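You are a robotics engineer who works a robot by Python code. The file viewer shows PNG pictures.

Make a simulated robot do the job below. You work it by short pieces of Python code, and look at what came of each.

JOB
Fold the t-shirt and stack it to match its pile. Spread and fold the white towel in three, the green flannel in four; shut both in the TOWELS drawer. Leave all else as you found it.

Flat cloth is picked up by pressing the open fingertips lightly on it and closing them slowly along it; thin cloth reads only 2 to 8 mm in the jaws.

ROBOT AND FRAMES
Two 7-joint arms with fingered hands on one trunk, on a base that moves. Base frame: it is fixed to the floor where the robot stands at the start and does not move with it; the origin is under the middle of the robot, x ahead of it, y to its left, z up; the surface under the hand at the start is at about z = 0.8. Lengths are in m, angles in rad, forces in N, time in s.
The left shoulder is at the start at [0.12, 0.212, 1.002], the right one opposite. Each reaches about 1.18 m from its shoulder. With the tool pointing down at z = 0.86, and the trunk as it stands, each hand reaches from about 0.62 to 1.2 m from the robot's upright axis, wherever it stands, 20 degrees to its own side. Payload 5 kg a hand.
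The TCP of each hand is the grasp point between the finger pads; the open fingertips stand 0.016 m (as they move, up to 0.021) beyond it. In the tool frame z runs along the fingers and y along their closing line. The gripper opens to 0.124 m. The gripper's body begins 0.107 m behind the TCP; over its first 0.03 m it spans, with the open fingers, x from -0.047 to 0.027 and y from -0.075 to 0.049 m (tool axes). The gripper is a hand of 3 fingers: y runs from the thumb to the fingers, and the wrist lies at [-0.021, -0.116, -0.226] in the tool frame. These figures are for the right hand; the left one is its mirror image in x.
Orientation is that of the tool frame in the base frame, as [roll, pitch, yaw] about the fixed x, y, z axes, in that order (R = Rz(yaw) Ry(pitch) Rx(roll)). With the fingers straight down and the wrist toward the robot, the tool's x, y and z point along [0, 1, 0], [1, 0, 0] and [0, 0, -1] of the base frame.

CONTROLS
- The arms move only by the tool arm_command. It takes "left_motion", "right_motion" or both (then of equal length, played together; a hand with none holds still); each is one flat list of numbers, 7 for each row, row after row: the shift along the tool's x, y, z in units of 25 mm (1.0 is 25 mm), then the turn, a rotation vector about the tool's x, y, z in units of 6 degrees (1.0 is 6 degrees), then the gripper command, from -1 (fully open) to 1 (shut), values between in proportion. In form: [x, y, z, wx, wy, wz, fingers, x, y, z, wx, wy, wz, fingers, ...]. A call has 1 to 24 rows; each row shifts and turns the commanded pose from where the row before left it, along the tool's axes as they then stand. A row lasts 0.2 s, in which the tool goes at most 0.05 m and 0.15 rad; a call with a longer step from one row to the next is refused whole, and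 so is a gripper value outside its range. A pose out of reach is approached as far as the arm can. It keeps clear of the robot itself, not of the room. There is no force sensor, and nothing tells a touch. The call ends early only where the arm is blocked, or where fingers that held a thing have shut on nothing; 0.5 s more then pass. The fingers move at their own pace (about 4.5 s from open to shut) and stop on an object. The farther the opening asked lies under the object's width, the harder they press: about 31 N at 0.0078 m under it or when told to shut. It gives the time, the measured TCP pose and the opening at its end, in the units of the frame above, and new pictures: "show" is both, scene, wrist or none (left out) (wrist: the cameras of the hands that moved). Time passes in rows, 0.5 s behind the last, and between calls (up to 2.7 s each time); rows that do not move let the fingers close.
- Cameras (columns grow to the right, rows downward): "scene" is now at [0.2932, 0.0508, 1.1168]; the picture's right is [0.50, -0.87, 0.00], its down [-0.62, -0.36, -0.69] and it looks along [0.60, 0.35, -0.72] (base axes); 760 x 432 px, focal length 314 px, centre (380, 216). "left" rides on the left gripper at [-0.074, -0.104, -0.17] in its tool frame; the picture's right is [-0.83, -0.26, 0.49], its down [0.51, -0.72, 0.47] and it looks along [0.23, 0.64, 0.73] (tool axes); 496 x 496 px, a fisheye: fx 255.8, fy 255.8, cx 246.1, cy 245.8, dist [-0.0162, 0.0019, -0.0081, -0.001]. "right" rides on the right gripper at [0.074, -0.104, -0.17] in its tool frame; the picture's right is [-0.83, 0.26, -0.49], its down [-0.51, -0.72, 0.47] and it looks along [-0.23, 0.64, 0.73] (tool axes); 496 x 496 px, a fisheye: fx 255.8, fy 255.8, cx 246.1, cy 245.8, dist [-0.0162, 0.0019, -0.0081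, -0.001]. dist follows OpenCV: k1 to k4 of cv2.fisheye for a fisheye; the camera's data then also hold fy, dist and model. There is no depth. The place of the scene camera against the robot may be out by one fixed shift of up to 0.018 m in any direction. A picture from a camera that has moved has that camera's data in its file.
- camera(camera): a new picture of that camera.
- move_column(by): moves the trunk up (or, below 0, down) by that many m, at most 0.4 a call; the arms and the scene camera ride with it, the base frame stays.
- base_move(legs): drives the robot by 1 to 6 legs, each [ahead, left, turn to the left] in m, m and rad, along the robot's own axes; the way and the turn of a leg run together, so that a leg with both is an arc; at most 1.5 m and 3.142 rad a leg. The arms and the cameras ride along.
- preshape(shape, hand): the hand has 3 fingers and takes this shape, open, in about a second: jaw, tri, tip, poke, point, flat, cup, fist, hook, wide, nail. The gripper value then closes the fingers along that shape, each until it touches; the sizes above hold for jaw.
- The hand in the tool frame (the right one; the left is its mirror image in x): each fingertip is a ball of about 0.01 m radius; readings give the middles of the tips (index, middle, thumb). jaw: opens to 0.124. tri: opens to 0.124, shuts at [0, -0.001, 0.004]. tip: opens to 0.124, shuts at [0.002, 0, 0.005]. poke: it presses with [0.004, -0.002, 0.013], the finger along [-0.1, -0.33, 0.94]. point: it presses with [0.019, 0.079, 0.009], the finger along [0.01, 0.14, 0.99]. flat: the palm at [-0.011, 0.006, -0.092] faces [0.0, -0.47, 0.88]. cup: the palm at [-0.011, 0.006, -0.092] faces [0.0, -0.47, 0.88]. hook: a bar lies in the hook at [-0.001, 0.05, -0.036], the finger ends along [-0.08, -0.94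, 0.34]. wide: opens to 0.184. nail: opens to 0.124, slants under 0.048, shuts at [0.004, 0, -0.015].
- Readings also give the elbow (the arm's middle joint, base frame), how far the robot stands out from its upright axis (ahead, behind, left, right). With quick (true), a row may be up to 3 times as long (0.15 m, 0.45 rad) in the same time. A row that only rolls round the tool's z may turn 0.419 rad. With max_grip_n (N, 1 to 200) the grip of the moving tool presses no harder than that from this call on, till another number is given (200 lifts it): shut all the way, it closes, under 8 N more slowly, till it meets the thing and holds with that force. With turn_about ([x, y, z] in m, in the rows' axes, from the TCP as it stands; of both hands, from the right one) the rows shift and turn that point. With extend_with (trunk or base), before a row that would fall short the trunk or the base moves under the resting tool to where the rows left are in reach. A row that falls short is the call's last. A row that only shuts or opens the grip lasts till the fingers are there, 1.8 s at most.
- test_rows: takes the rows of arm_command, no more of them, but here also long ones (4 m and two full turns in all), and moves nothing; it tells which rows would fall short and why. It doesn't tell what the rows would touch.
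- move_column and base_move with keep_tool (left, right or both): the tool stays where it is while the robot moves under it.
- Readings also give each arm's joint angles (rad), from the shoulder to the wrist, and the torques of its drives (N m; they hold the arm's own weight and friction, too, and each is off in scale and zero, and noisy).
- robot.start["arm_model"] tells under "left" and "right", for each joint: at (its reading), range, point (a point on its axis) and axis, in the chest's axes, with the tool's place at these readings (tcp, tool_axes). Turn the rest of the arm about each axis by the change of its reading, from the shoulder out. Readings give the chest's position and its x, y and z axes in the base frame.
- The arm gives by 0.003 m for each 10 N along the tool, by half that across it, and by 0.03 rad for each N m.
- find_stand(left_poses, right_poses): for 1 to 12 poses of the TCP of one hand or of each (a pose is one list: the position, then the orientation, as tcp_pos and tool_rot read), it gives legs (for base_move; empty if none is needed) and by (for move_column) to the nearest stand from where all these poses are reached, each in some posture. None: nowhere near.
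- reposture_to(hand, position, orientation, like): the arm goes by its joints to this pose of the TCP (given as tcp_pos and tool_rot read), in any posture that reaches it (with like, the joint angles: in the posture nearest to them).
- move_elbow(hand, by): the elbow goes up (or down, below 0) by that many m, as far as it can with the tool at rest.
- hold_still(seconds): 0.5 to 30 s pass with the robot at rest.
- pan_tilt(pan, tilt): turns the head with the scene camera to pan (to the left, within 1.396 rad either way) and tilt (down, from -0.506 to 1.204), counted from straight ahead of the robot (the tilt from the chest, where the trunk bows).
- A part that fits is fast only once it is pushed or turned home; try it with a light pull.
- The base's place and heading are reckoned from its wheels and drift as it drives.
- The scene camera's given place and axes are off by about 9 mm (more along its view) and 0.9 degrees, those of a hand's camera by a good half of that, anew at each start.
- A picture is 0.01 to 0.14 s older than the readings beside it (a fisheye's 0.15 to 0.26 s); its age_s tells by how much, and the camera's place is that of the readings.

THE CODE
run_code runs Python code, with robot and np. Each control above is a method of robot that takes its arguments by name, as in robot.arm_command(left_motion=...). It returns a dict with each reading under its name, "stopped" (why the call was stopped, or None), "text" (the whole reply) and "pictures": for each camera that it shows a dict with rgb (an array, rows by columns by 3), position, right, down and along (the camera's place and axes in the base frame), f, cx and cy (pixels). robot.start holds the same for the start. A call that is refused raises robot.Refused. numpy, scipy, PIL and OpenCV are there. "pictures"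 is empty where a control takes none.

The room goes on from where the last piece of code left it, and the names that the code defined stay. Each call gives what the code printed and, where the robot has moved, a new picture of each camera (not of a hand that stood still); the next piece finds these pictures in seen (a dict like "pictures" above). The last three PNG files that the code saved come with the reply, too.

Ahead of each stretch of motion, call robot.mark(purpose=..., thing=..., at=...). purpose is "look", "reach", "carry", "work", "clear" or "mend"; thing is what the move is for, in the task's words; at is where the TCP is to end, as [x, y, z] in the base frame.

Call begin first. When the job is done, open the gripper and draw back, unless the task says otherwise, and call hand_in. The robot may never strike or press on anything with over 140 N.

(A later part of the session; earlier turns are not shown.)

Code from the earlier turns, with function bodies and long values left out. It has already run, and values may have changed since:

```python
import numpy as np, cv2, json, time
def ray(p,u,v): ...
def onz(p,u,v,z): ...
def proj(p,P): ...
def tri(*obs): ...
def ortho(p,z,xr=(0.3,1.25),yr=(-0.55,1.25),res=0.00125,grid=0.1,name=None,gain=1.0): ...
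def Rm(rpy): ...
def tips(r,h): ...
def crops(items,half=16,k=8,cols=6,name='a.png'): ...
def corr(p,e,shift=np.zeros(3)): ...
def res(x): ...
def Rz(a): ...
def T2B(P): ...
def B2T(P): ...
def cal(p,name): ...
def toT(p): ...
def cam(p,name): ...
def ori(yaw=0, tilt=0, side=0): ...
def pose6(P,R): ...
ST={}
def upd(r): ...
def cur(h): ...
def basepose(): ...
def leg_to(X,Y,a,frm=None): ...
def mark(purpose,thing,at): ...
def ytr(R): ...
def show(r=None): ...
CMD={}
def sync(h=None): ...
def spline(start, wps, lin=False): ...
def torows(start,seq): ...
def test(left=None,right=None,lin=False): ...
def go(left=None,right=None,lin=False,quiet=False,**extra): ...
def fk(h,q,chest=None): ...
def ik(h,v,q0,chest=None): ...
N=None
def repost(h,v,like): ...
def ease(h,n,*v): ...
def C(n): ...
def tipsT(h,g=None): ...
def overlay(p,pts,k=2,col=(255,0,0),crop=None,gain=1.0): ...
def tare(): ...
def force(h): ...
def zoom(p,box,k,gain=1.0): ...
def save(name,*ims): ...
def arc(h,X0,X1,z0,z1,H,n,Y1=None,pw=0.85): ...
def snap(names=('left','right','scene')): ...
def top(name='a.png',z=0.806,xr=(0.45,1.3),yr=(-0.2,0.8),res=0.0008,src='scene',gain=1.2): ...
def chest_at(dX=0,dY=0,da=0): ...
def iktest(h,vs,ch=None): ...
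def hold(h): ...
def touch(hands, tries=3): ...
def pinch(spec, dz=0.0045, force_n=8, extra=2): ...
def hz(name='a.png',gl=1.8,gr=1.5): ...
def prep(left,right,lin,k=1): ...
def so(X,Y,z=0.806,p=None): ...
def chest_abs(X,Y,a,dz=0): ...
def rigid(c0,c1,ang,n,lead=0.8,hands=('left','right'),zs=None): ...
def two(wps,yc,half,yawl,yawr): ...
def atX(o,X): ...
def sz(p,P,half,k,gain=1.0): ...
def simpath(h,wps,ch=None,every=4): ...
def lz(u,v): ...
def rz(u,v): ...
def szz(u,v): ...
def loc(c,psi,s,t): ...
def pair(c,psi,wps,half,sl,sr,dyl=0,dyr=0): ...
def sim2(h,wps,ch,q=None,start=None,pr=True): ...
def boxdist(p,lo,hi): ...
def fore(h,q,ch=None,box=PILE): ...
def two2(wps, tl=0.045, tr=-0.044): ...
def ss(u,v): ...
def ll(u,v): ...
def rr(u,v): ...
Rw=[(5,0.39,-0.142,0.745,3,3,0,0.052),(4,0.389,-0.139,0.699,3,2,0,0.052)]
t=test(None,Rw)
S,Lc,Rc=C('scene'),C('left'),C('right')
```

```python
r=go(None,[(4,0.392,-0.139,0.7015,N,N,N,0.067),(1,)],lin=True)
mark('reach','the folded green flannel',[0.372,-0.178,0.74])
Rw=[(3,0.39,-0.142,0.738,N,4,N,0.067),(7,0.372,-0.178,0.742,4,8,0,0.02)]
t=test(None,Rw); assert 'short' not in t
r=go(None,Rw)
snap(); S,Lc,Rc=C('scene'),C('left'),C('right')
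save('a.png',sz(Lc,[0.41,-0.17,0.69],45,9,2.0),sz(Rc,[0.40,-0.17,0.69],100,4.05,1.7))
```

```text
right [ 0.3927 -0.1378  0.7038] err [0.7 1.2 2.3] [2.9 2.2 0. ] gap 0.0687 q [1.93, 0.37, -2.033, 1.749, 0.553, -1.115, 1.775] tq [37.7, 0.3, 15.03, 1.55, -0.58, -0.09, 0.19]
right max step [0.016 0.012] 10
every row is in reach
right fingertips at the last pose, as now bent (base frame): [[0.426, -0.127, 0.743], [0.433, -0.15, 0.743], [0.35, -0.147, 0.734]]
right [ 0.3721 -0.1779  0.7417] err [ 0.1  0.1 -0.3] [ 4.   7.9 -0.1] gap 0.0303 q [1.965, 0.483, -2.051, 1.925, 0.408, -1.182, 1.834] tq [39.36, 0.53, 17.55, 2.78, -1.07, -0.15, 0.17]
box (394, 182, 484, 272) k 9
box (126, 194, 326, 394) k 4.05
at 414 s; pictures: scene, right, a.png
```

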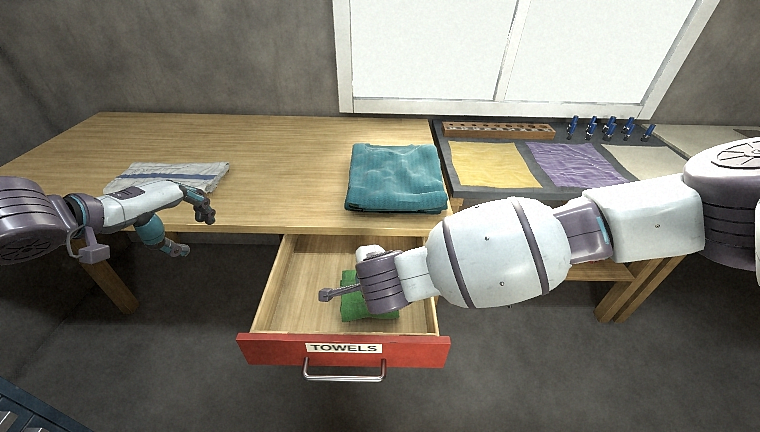

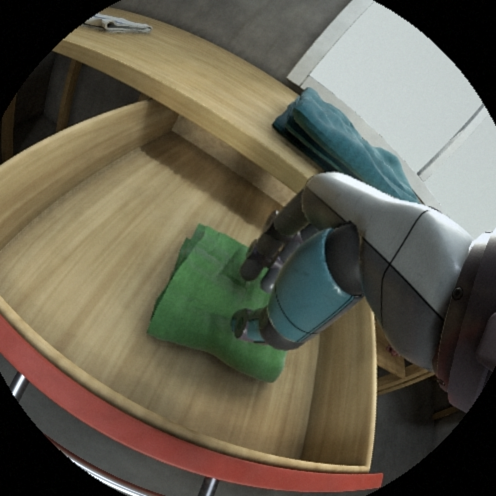

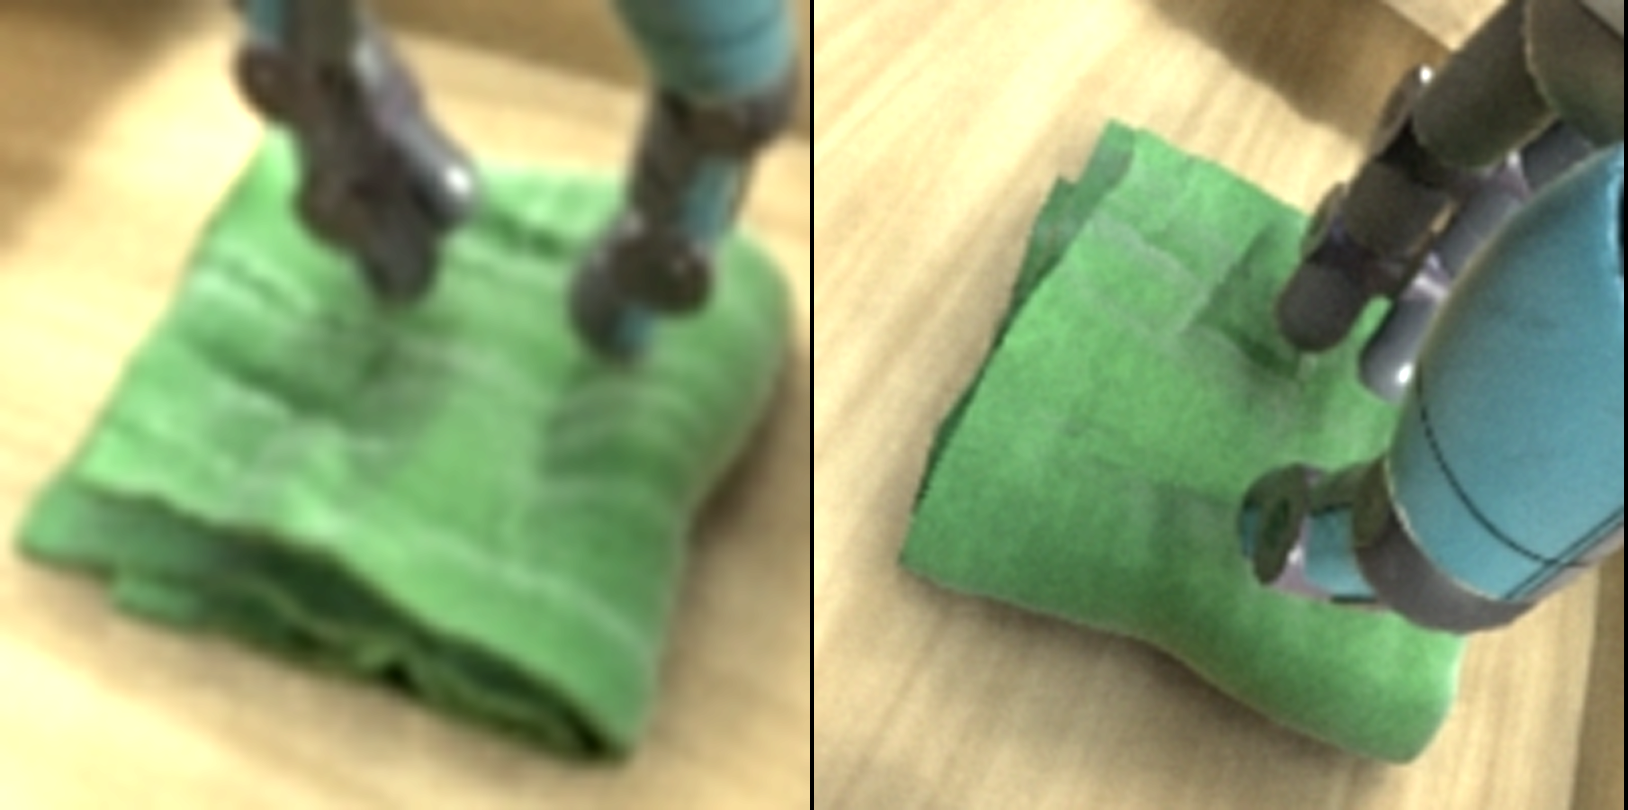

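```python
mark('reach','the folded green flannel',[0.357,-0.175,0.702])
Rw=[(12,0.362,-0.175,0.745,84,4,-18,0.065),(4,0.358,-0.174,0.702,88,4,-20,0.065)]
t=test(None,Rw+[(10,0.50,-0.174,0.702,88,4,-22,0.065),(4,0.47,-0.174,0.76)]); sim2('right',Rw+[(10,0.50,-0.174,0.702,88,4,-22,0.065)],None)
if 'short' not in t:
    r=go(None,Rw); print(tipsT('right'))
    snap(); S,Lc,Rc=C('scene'),C('left'),C('right')
    save('a.png',sz(Lc,[0.40,-0.17,0.70],45,9,2.0),sz(Rc,[0.38,-0.17,0.69],100,4.05,1.7))
```

```text
right max step [0.018 0.142] 39
every row is in reach
right fingertips at the last pose, as now bent (base frame): [[0.477, -0.105, 0.754], [0.5, -0.105, 0.763], [0.487, -0.151, 0.755]]
r [  0.36  -0.18   0.74  84.     4.   -18.  ] [ 2.25  0.45 -2.41  1.82  0.18 -0.14  1.05] m 0.15 elb [ 0.18 -0.59  1.27] wr [ 0.3  -0.3   0.96] cam [ 0.23 -0.27  0.88]
r [  0.36  -0.17   0.7   88.     4.   -20.  ] [ 2.14  0.47 -2.37  1.77  0.1  -0.13  0.99] m 0.19 elb [ 0.18 -0.6   1.22] wr [ 0.3  -0.3   0.91] cam [ 0.23 -0.28  0.83]
r [  0.5   -0.17   0.7   88.     4.   -22.  ] [ 2.11  0.34 -2.38  1.37  0.12  0.14  1.02] m 0.19 elb [ 0.21 -0.54  1.21] wr [ 0.43 -0.3   0.91] cam [ 0.36 -0.28  0.82]
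worst 0.0
right [ 0.3578 -0.1731  0.7044] err [-0.2  0.9  2.4] [ 88.1   3.8 -20.3] gap 0.0643 q [2.136, 0.478, -2.354, 1.777, 0.22, -0.138, 0.85] tq [37.79, -0.71, 13.48, 0.26, 0.24, 0.42, 0.23]
[[ 0.3532 -0.1306  0.7   ]
 [ 0.3765 -0.1321  0.7082]
 [ 0.358  -0.2163  0.6996]]
box (398, 180, 488, 270) k 9
box (156, 209, 356, 409) k 4.05
at 419 s; pictures: scene, right, a.png
```

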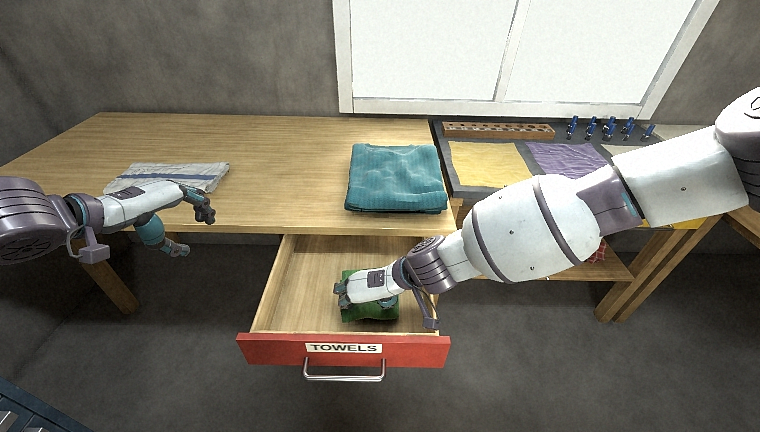

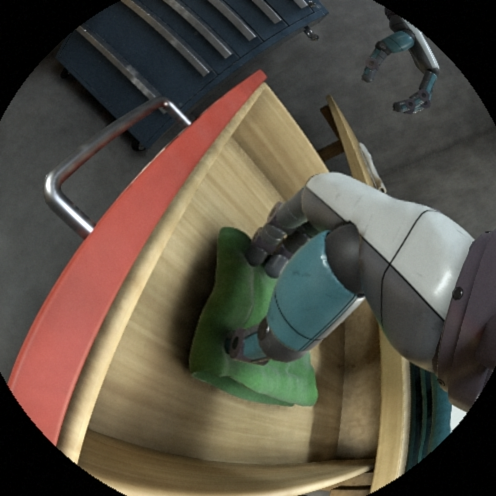

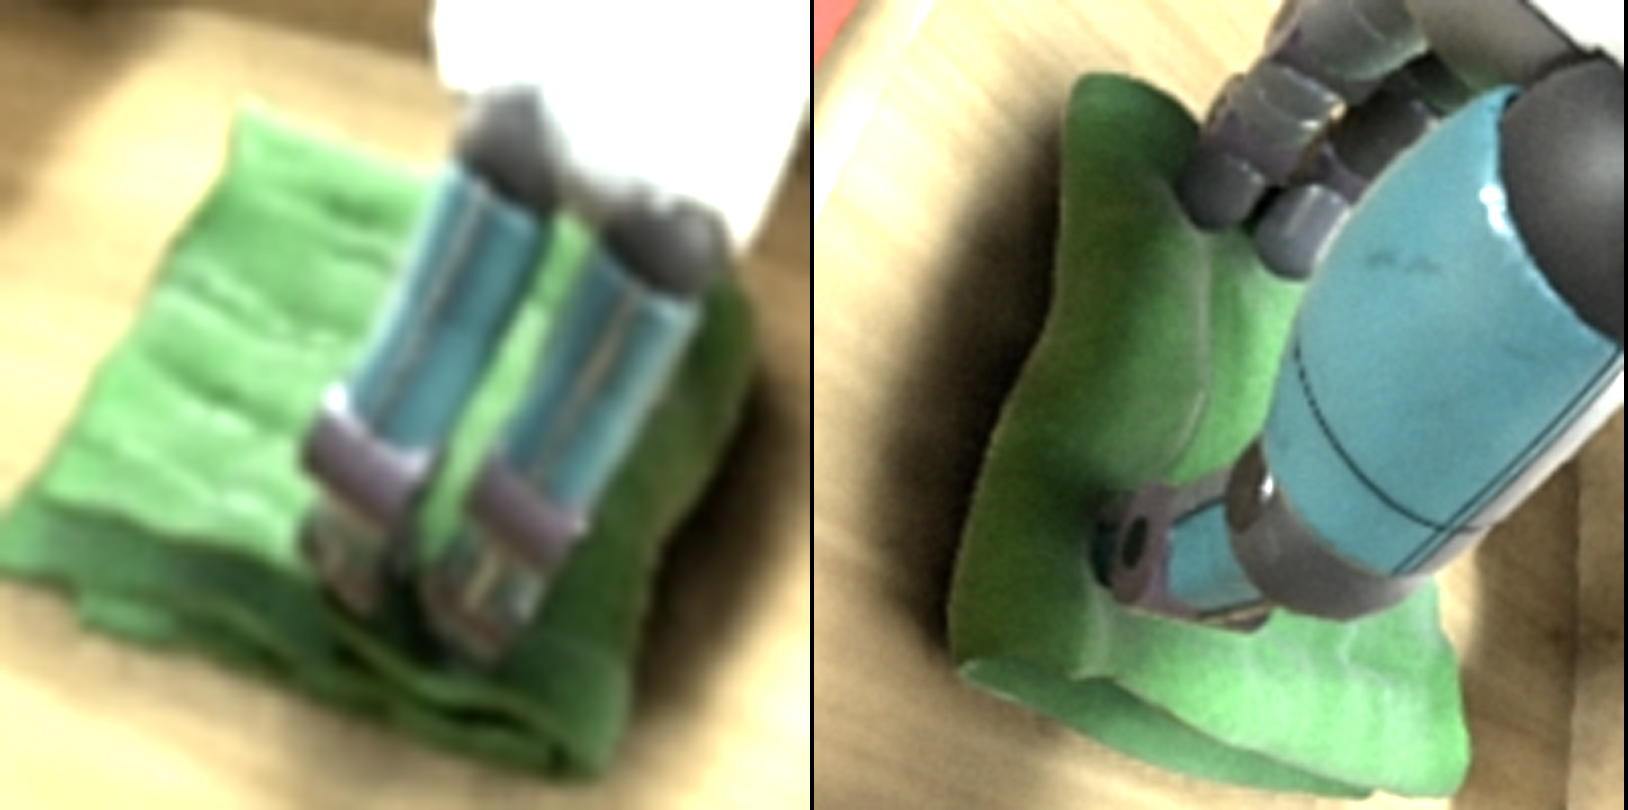

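```python
mark('carry','the folded green flannel',[0.498,-0.174,0.702])
Rw=ease('right',12,0.497,-0.174,0.702,83,4,-22,0.065)
t=test(None,Rw); assert 'short' not in t
r=go(None,Rw)
snap(); S,Lc,Rc=C('scene'),C('left'),C('right')
save('a.png',sz(Lc,[0.52,-0.17,0.70],50,8,2.0),sz(Rc,[0.52,-0.17,0.69],110,3.6,1.9))
```

```text
right max step [0.014 0.01 ] 12
every row is in reach
right fingertips at the last pose, as now bent (base frame): [[0.507, -0.083, 0.697], [0.529, -0.084, 0.706], [0.512, -0.168, 0.697]]
right [ 0.4965 -0.1736  0.705 ] err [-0.5  0.4  3. ] [ 83.1   4.  -22.1] gap 0.0655 q [2.129, 0.335, -2.388, 1.419, 0.311, 0.038, 0.897] tq [42.22, 0.35, 13.11, -4.13, 0.41, 0.12, 0.25]
box (346, 160, 446, 260) k 8
box (146, 197, 366, 417) k 3.6
at 422 s; pictures: scene, right, a.png
```

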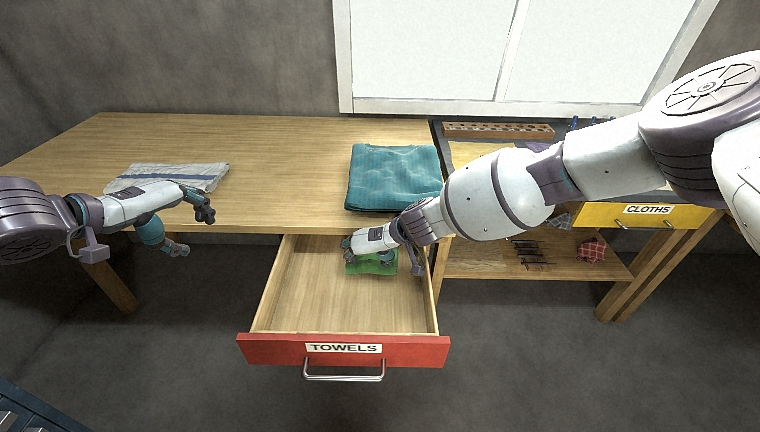

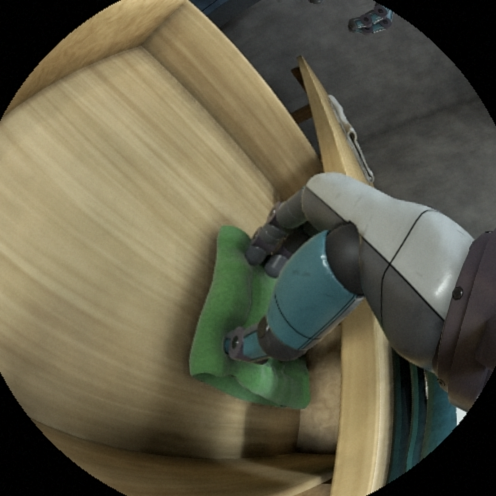

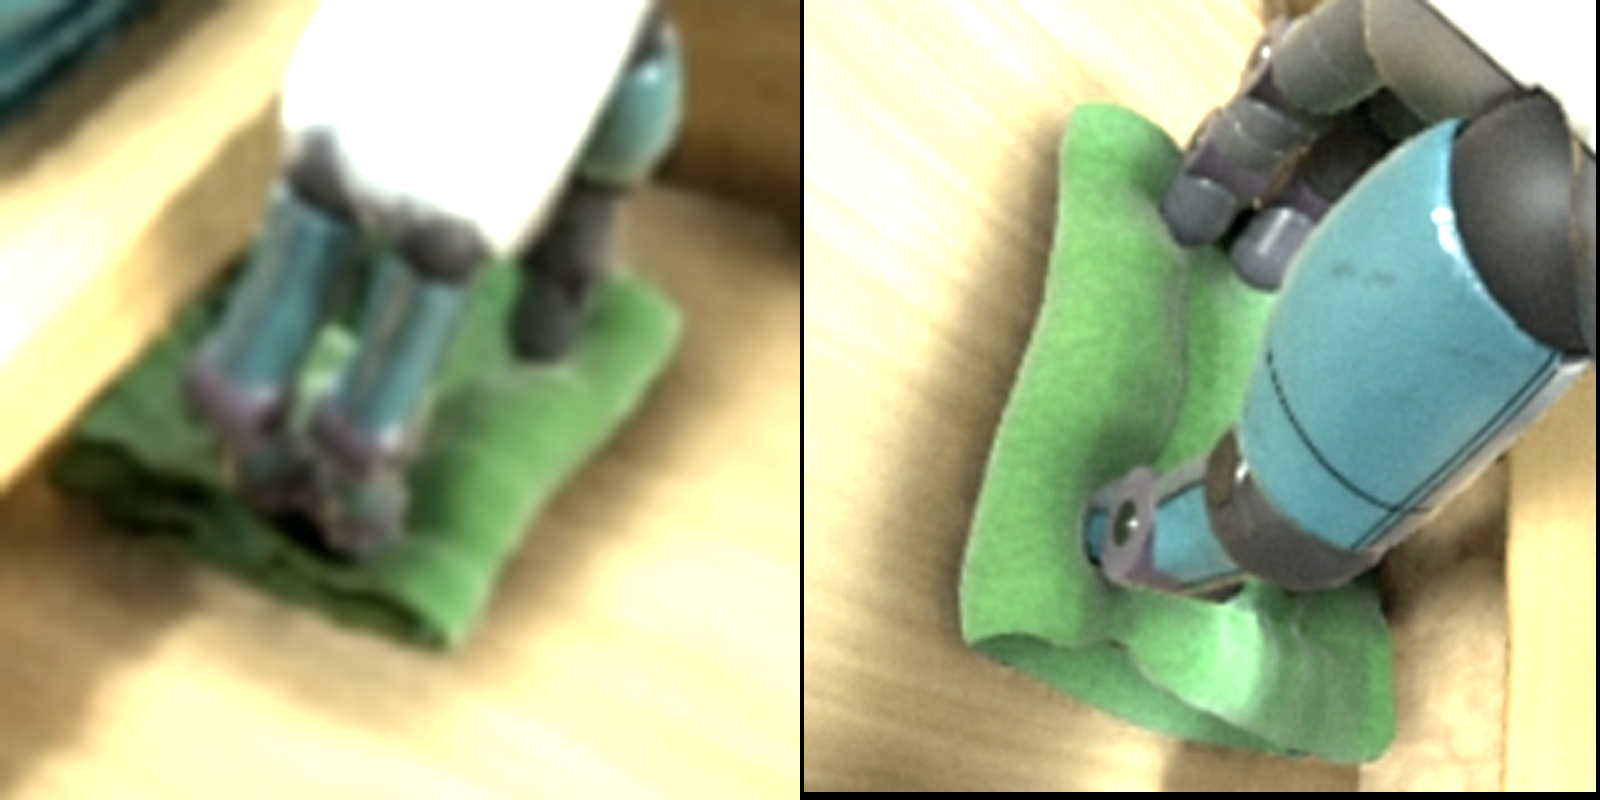

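```python
mark('clear','the folded green flannel',[0.40,-0.2,0.80])
Rw=[(3,0.485,-0.174,0.735,83,4,-22,0.06),(5,0.445,-0.19,0.775,55,10,-14,0.055),(7,0.42,-0.23,0.80,8,22,0,0.052)]
t=test(None,Rw); assert 'short' not in t
r=go(None,Rw)
snap(); S,Lc,Rc=C('scene'),C('left'),C('right')
save('a.png',sz(Lc,[0.54,-0.17,0.69],45,9,2.2),sz(Rc,[0.54,-0.17,0.69],80,5.06,2.0))
ortho(Rc,0.69,(0.42,0.70),(-0.31,-0.03),0.0004,0.02,'b.png',1.9)
```

```text
right max step [0.013 0.133] 15
every row is in reach
right fingertips at the last pose, as now bent (base frame): [[0.478, -0.17, 0.811], [0.483, -0.195, 0.811], [0.403, -0.198, 0.78]]
right [ 0.4201 -0.23    0.7995] err [ 0.1 -0.  -0.5] [ 7.5 22.2  0.4] gap 0.0527 q [1.869, 0.675, -1.902, 1.988, 0.098, -1.136, 1.737] tq [37.96, 2.46, 18.32, 3.25, -1.39, -0.05, 0.26]
box (345, 167, 435, 257) k 9
box (108, 191, 268, 351) k 5.06
at 425 s; pictures: scene, right, a.png, b.png
```

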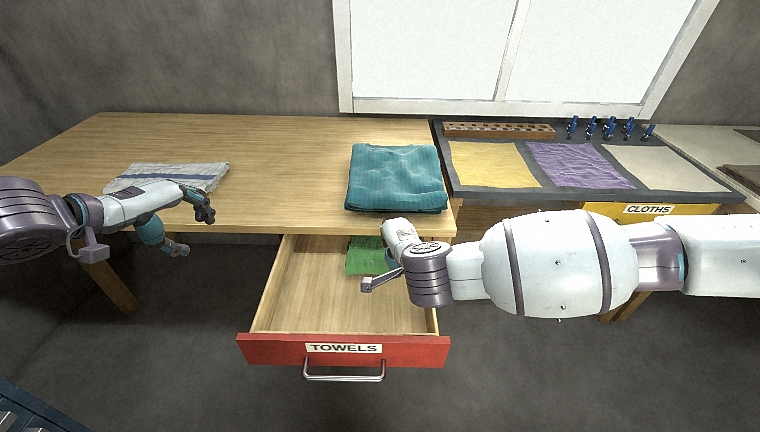

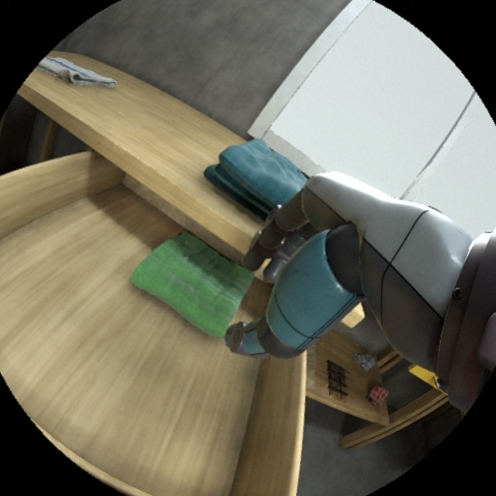

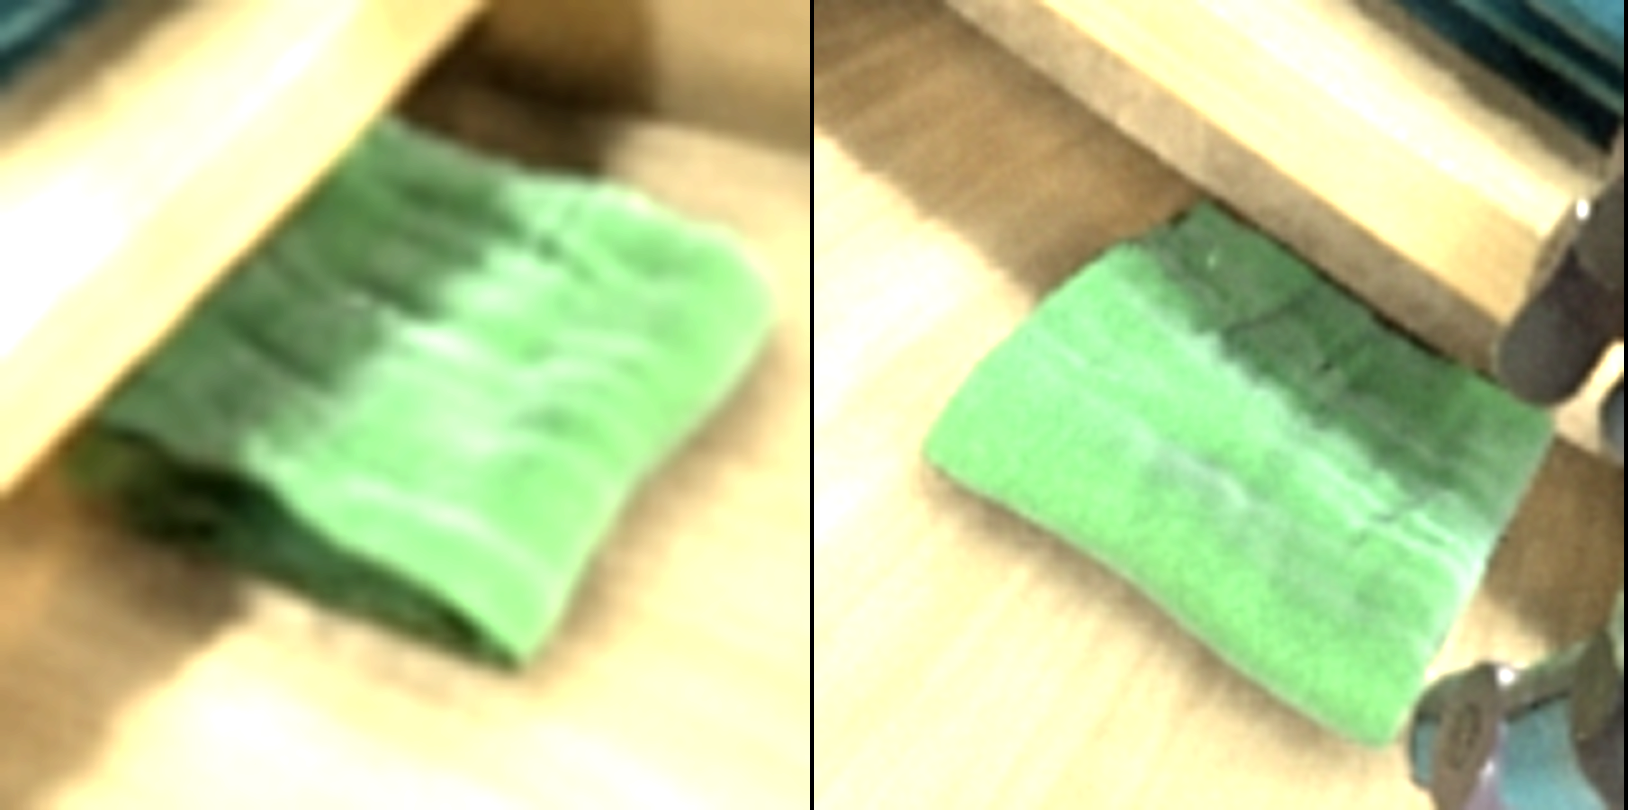

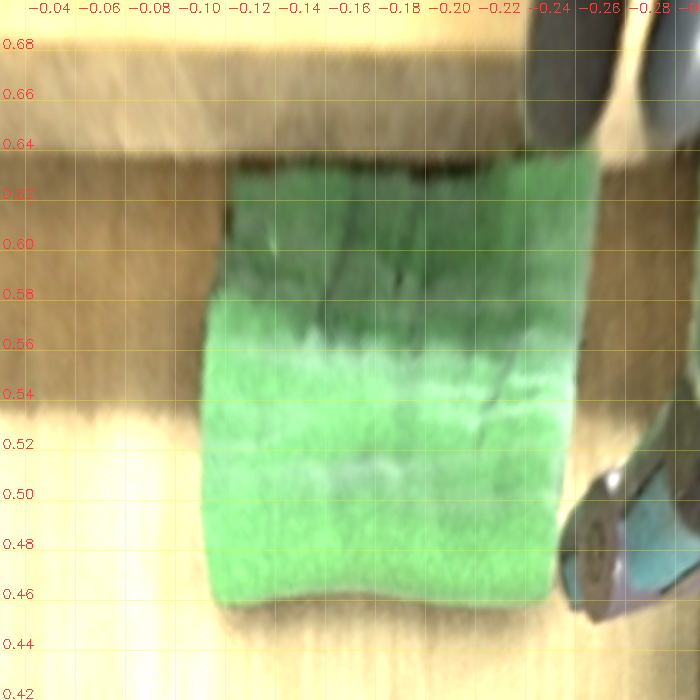

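```python
mark('reach','the folded white towel',[0.79,0.445,0.92])
Rw=[(5,0.44,-0.19,0.90,4,14,0,0.052),(7,0.57,-0.065,0.93,2,0,0,0.052)]
Lw=ease('left',12,0.565,0.155,0.93,0,0,0,0.052)
t=test(Lw,Rw); assert 'short' not in t
ch=chest_abs(-0.12,0.205,0)
r=go(Lw,Rw)
print(B2T(ST['left_elbow']),B2T(ST['right_elbow']),ST['stands out'])
r=upd(robot.base_move(legs=[[0.21,0.40,0.0]])); sync(); print(r['stopped'],basepose(),CMD)
snap(); S,Lc,Rc=C('scene'),C('left'),C('right')
a=ortho(Lc,0.815,(0.6,0.9),(0.25,0.65),0.0006,0.05,None,1.6)
b=ortho(Rc,0.815,(0.6,0.9),(0.25,0.65),0.0006,0.05,None,1.3)
save('a.png',np.array(a),np.array(b))
```

```text
left max step [0.02  0.051] 12
right max step [0.035 0.038] 12
every row is in reach
left fingertips at the last pose, as now bent (base frame): [[0.584, 0.203, 0.925], [0.582, 0.228, 0.925], [0.511, 0.205, 0.927]]
right fingertips at the last pose, as now bent (base frame): [[0.608, 0.003, 0.925], [0.611, -0.021, 0.925], [0.536, -0.015, 0.926]]
left [0.5658 0.1554 0.9289] err [ 0.8  0.4 -1.1] [-0.2 -0.1 -0.1] gap 0.052 q [1.789, 0.918, -1.274, 1.496, 1.033, -1.08, 0.63] tq [42.39, 5.47, 16.84, 2.48, -0.64, 1.2, 0.39]
right [ 0.5707 -0.0655  0.9292] err [ 0.7 -0.5 -0.8] [1.9 0.2 0.1] gap 0.0525 q [2.073, 0.194, -1.709, 1.292, 0.998, -1.159, 1.229] tq [49.31, 1.36, 18.31, -1.0, -0.98, 0.7, 0.2]
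[0.0556 0.3784 1.137 ] [ 0.2219 -0.4624  1.212 ] [0.98, 0.27, 0.66, 0.36]
None [-0.1127  0.2066  0.001 ] {'left': array([ 0.7828,  0.5564,  0.9276, -0.2178, -0.0913, -0.1719,  0.052 ]), 'right': array([0.7871, 0.3356, 0.929 , 1.9024, 0.0913, 0.    , 0.052 ])}
at 433 s; pictures: scene, right, left, a.png
```

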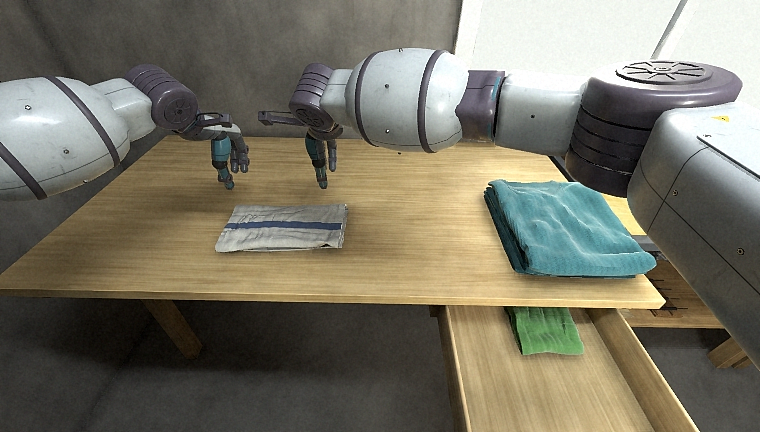

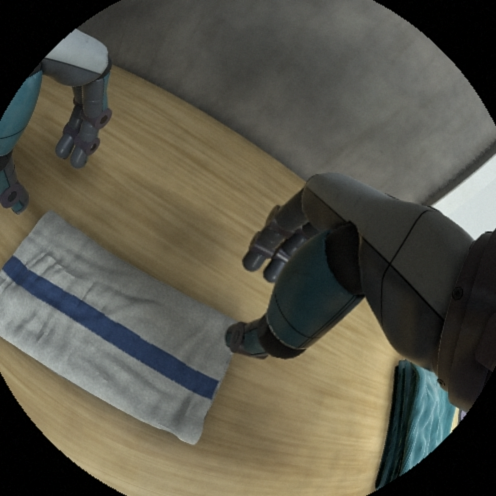

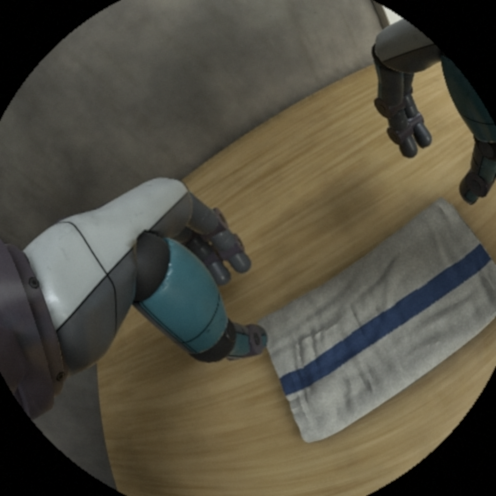

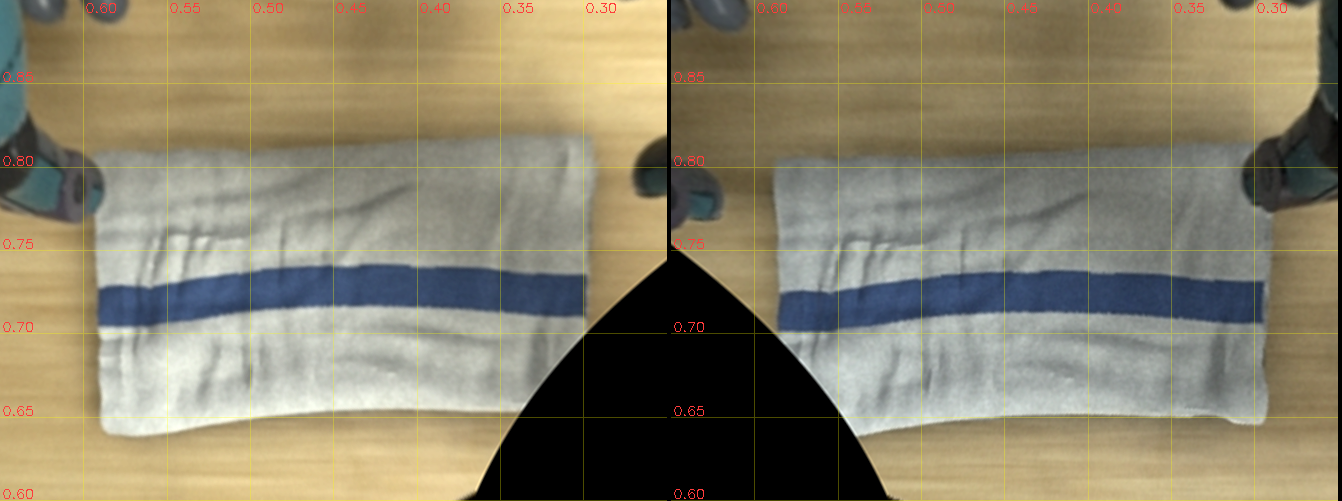

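```python
mark('reach','the folded white towel',[0.79,0.442,0.82])
Lw=[(4,0.789,0.547,0.855,-2,-6,0,0.056),(4,0.786,0.546,0.8215,-2,-6,0,0.056)]
Rw=[(4,0.794,0.337,0.853,3,-6,0,0.056),(4,0.791,0.337,0.8185,3,-6,0,0.056)]
t=test(Lw,Rw); assert 'short' not in t
r=go(Lw,Rw)
snap(); hz('a.png'); print(tipsT('left'),tipsT('right'))
```

```text
left max step [0.023 0.04 ] 8
right max step [0.023 0.04 ] 8
every row is in reach
left fingertips at the last pose, as now bent (base frame): [[0.765, 0.61, 0.815], [0.764, 0.635, 0.815], [0.692, 0.614, 0.824]]
right fingertips at the last pose, as now bent (base frame): [[0.788, 0.424, 0.811], [0.792, 0.4, 0.811], [0.717, 0.404, 0.82]]
left [0.7853 0.544  0.8235] err [-0.7 -2.   2. ] [-1.8 -6.2  0.1] gap 0.0551 q [1.707, 0.831, -1.312, 1.349, 1.061, -1.028, 0.553] tq [42.62, 6.33, 15.39, 3.54, -0.44, 0.84, 0.35]
right [0.7906 0.336  0.8196] err [-0.4 -1.   1.1] [ 3.  -6.1  0.1] gap 0.0546 q [1.941, 0.131, -1.719, 1.114, 1.035, -1.077, 1.114] tq [48.27, -0.98, 16.4, 0.53, -0.49, 0.48, 0.15]
[[0.821  0.5337 0.8143]
 [0.8212 0.5587 0.8148]
 [0.7459 0.545  0.8239]] [[0.8259 0.3471 0.8107]
 [0.8273 0.3227 0.8107]
 [0.7527 0.3339 0.8197]]
at 436 s; pictures: scene, right, left, a.png
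```

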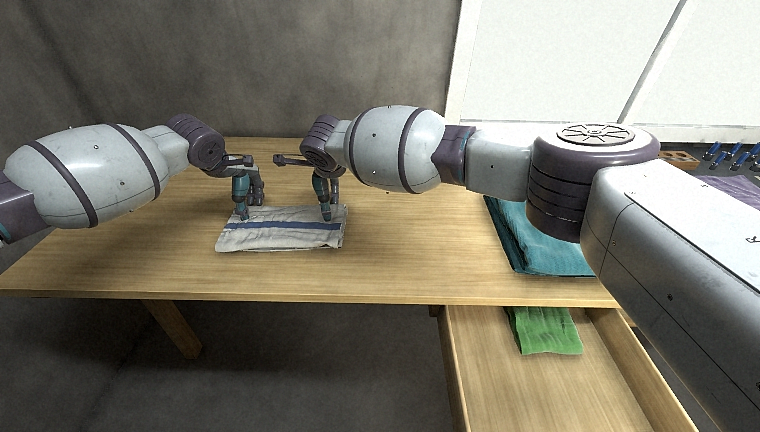

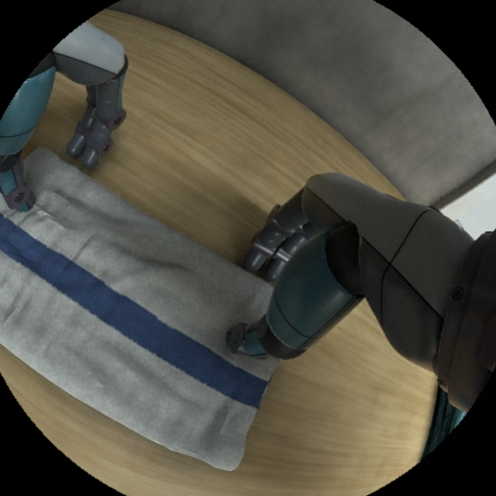

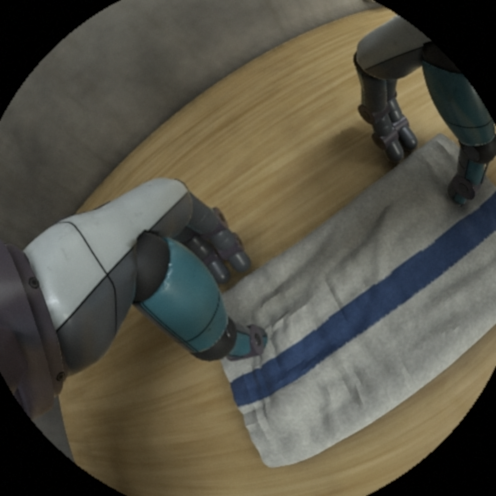

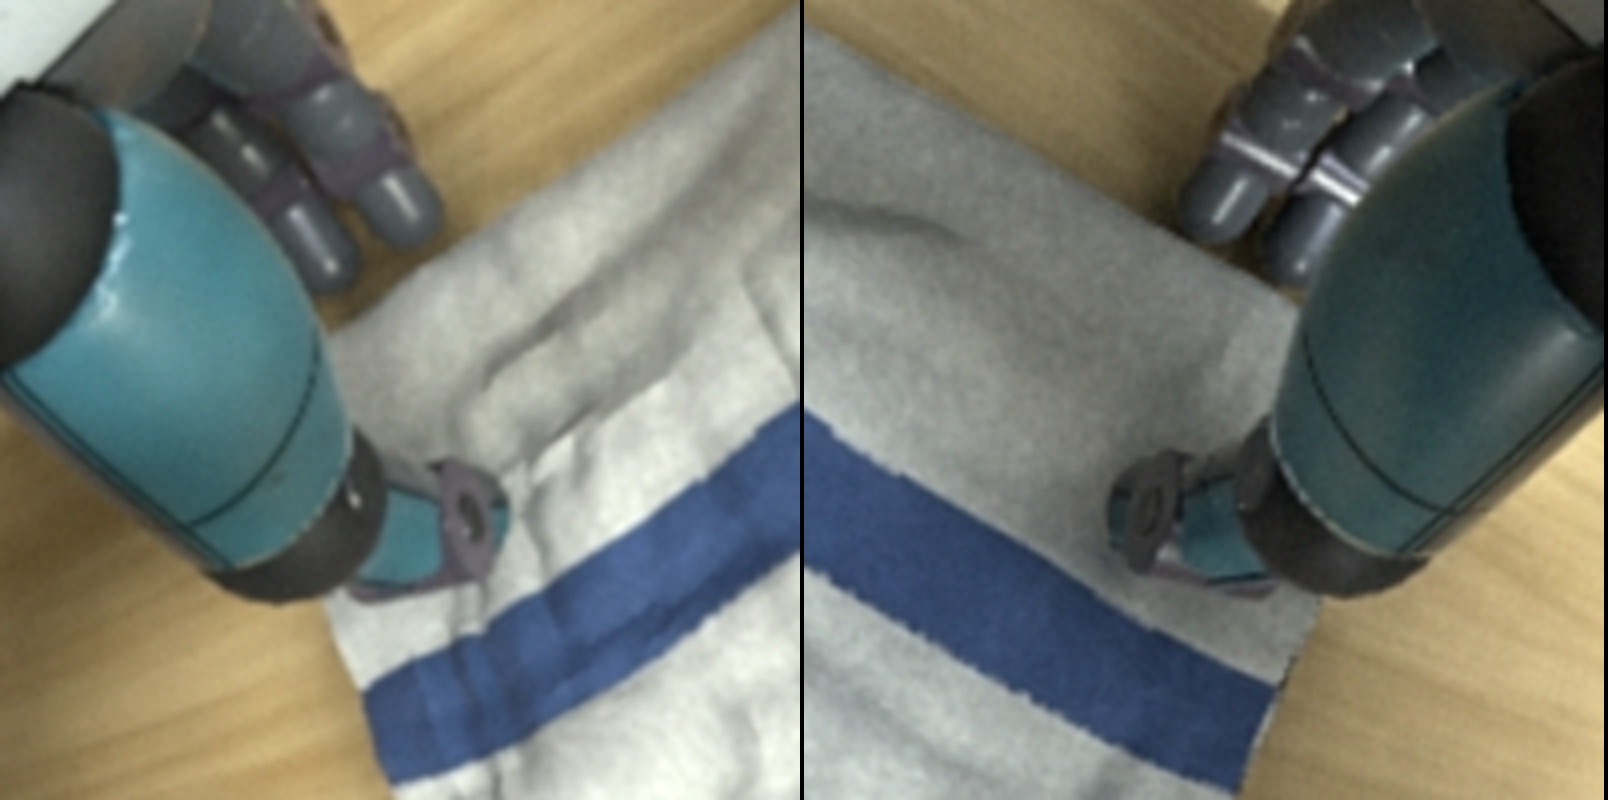

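```python
mark('carry','the folded white towel',[0.76,0.442,0.875])
r=pinch({'left':-1,'right':-1},dz=0.003,force_n=11)
Lw=[(2,N,N,0.827),(5,0.757,N,0.878,N,0)]; Rw=[(2,N,N,0.824),(5,0.762,N,0.876,N,0)]
r=go(Lw,Rw)
snap(); save('a.png',zoom(seen['left'],(150,100,496,446),2.2,1.6),zoom(seen['right'],(0,100,346,446),2.2,1.3))
save('b.png',sz(C('scene'),[0.74,0.40,0.84],75,7,1.1))
```

```text
left [0.7618 0.5442 0.8239] err [-1.2 -2.6  3.4] [-1.8 -6.1  0.1] gap 0.006 q [1.688, 0.876, -1.307, 1.435, 1.04, -1.038, 0.597] tq [39.06, 8.42, 13.94, 3.1, -0.19, 0.48, 0.1]
right [0.7678 0.3349 0.8194] err [-0.2 -0.9  2.8] [ 3.1 -5.9  0.2] gap 0.018 q [1.953, 0.164, -1.74, 1.21, 1.014, -1.093, 1.182] tq [43.84, -1.31, 15.04, 0.63, -0.06, 0.07, 0.04]
left [[-0.0088, 0.0113, 0.0046], [0.0153, 0.0119, 0.0048], [0.0002, -0.0139, 0.0034]]
right [[0.0078, 0.0161, 0.0034], [-0.0151, 0.018, 0.0036], [0.0011, -0.014, 0.0024]]
left [0.755  0.5444 0.8808] err [-2.  -2.4  2.8] [-1.9  0.   0.2] gap 0.0058 q [1.716, 0.949, -1.285, 1.569, 0.977, -1.028, 0.672] tq [40.34, 7.11, 17.86, 2.93, -0.69, 1.25, 0.27]
right [0.7612 0.3338 0.8764] err [-0.8 -2.   0.4] [ 2.8  0.1 -0.1] gap 0.0156 q [2.019, 0.215, -1.737, 1.36, 0.922, -1.141, 1.295] tq [47.92, -0.49, 19.02, -1.2, -0.88, 0.6, 0.18]
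box (224, 140, 374, 290) k 7
at 440 s; pictures: scene, right, left, a.png, b.png
```

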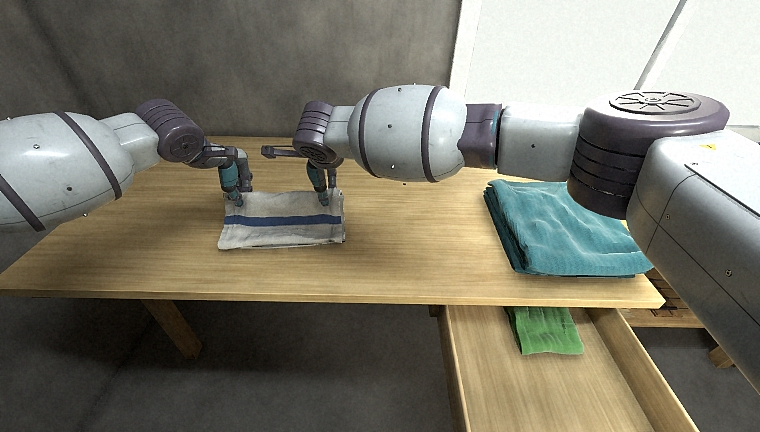

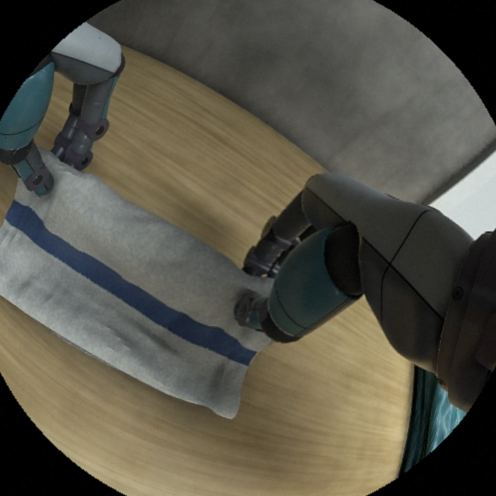

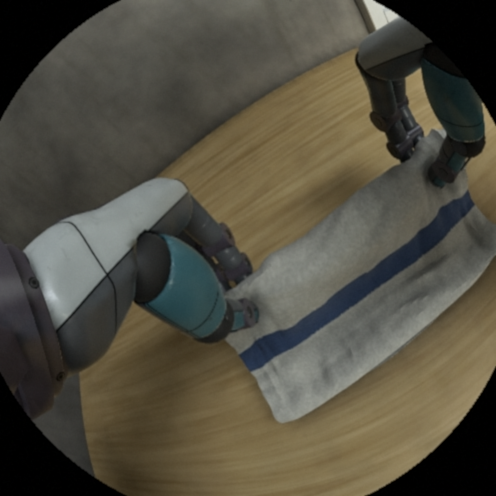

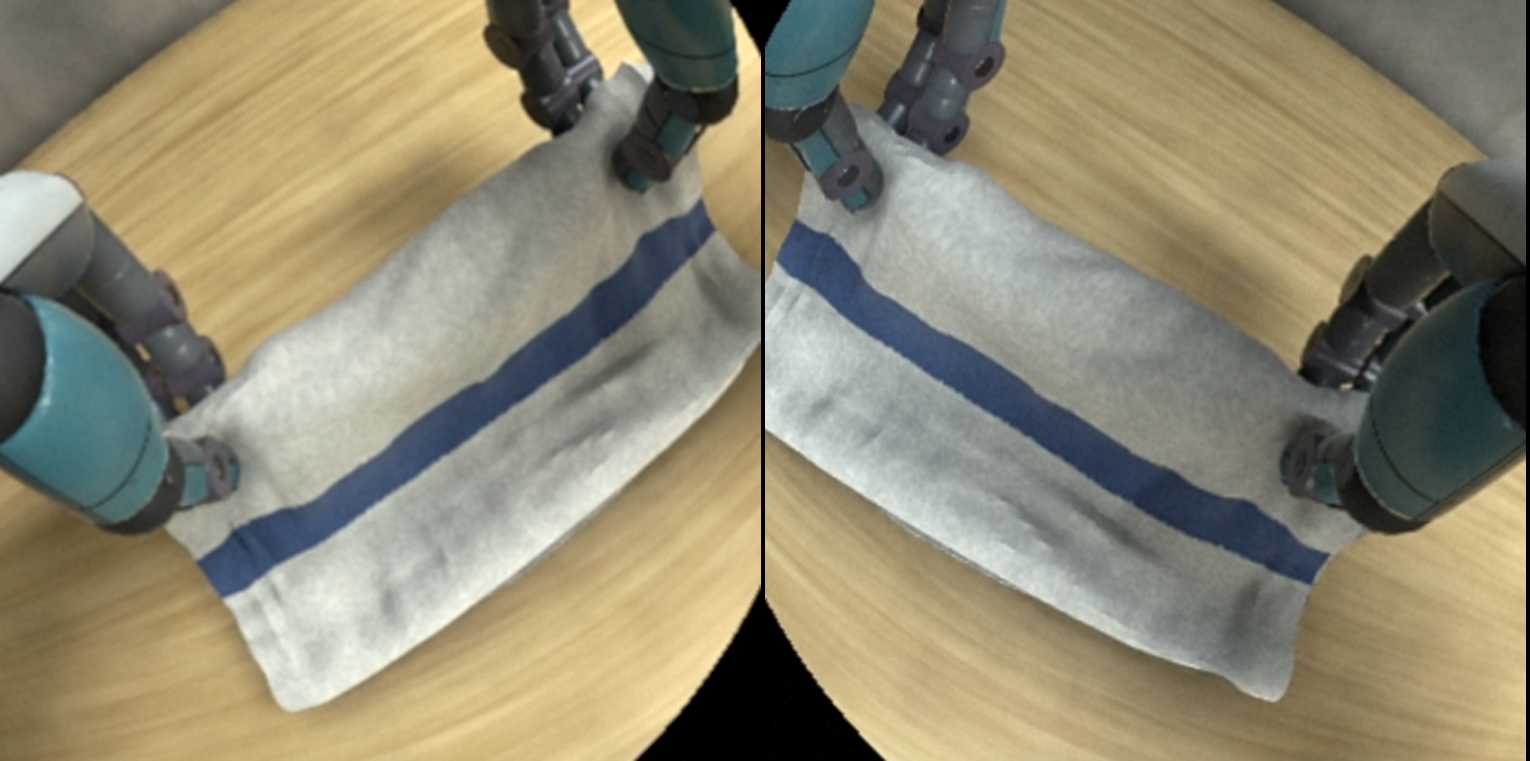

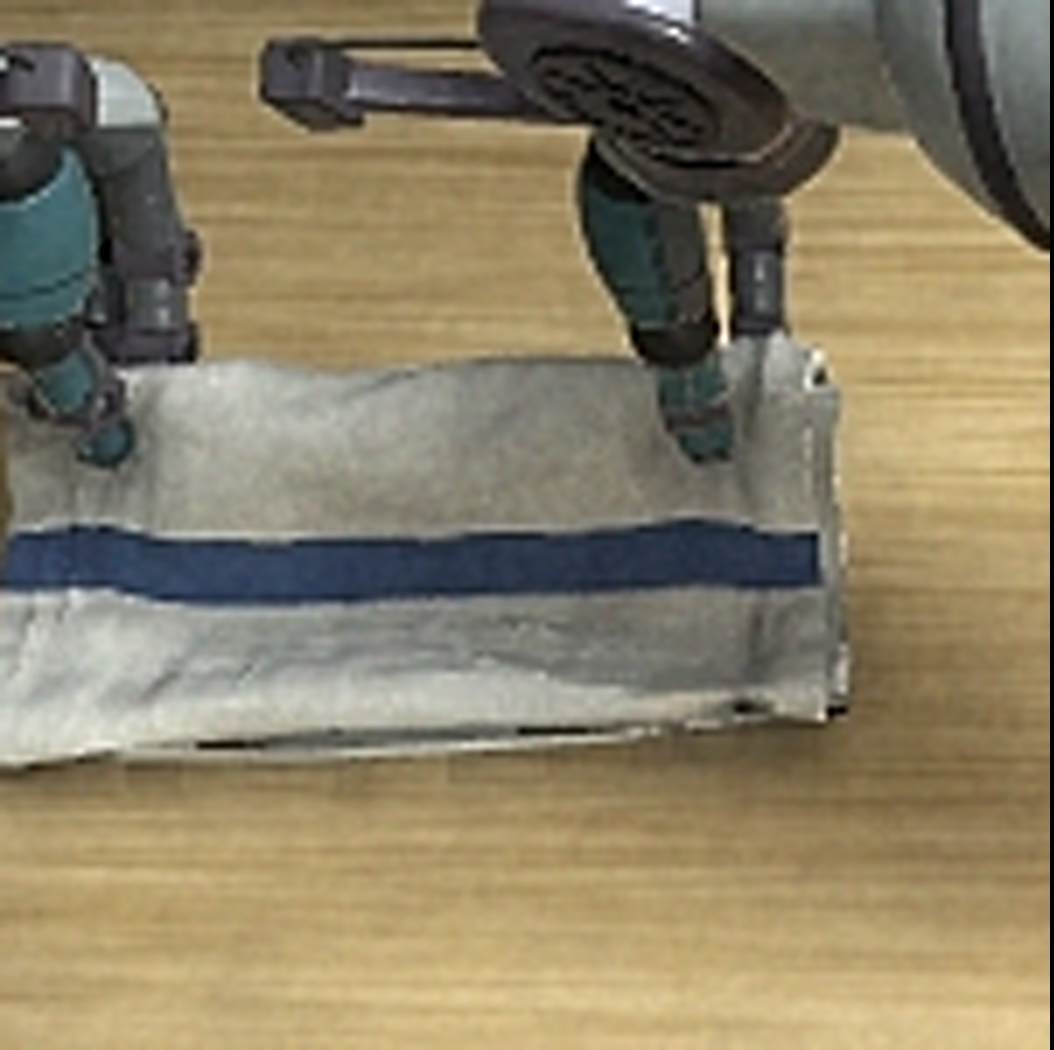

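```python
mark('carry','the folded white towel',[0.33,-0.135,1.0])
Lw=[(5,0.715,0.535,0.975,-3,4,0),(9,0.58,0.375,1.0,-4,6,0)]
Rw=[(5,0.719,0.325,0.974,2,4,0),(9,0.579,0.165,1.0,1,6,0)]
t=test(Lw,Rw); assert 'short' not in t
r=go(Lw,Rw); assert not r['stopped']
r=upd(robot.base_move(legs=[[-0.245,-0.40,0.0]])); sync(); print(r['stopped'],basepose(),CMD,ST['left_finger_gap'],ST['right_finger_gap'])
upd(robot.pan_tilt(pan=0.05,tilt=0.9))
snap(); save('a.png',zoom(seen['left'],(150,150,496,496),2.2,1.6),zoom(seen['right'],(0,150,346,496),2.2,1.3))
```

```text
left max step [0.033 0.018] 14
right max step [0.033 0.018] 14
every row is in reach
left fingertips at the last pose, as now bent (base frame): [[0.552, 0.418, 0.998], [0.552, 0.443, 0.998], [0.527, 0.426, 0.998]]
right fingertips at the last pose, as now bent (base frame): [[0.574, 0.228, 0.999], [0.577, 0.205, 0.999], [0.546, 0.217, 0.998]]
left [0.5786 0.3715 1.0023] err [-1.4 -3.5  2.3] [-3.8  5.7  0.1] gap 0.0058 q [1.791, 0.977, -1.246, 2.206, 0.822, -1.408, 1.136] tq [33.66, 4.16, 15.39, 1.04, -1.33, 0.87, 0.18]
right [0.5779 0.1617 1.0017] err [-1.1 -3.3  1.7] [1.2 5.9 0.1] gap 0.0156 q [2.201, 0.714, -1.723, 2.157, 0.86, -1.379, 1.527] tq [36.39, -0.74, 18.89, -1.62, -1.2, 0.26, 0.22]
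None [-0.3591 -0.1895  0.008 ] {'left': array([ 0.3329, -0.0204,  1.0022, -3.1969,  5.7062,  0.    ,  0.    ]), 'right': array([ 0.3346, -0.2297,  1.0018,  1.776 ,  5.8781,  0.1152,  0.    ])} 0.0058 0.0156
at 450 s; pictures: scene, right, left, a.png
```

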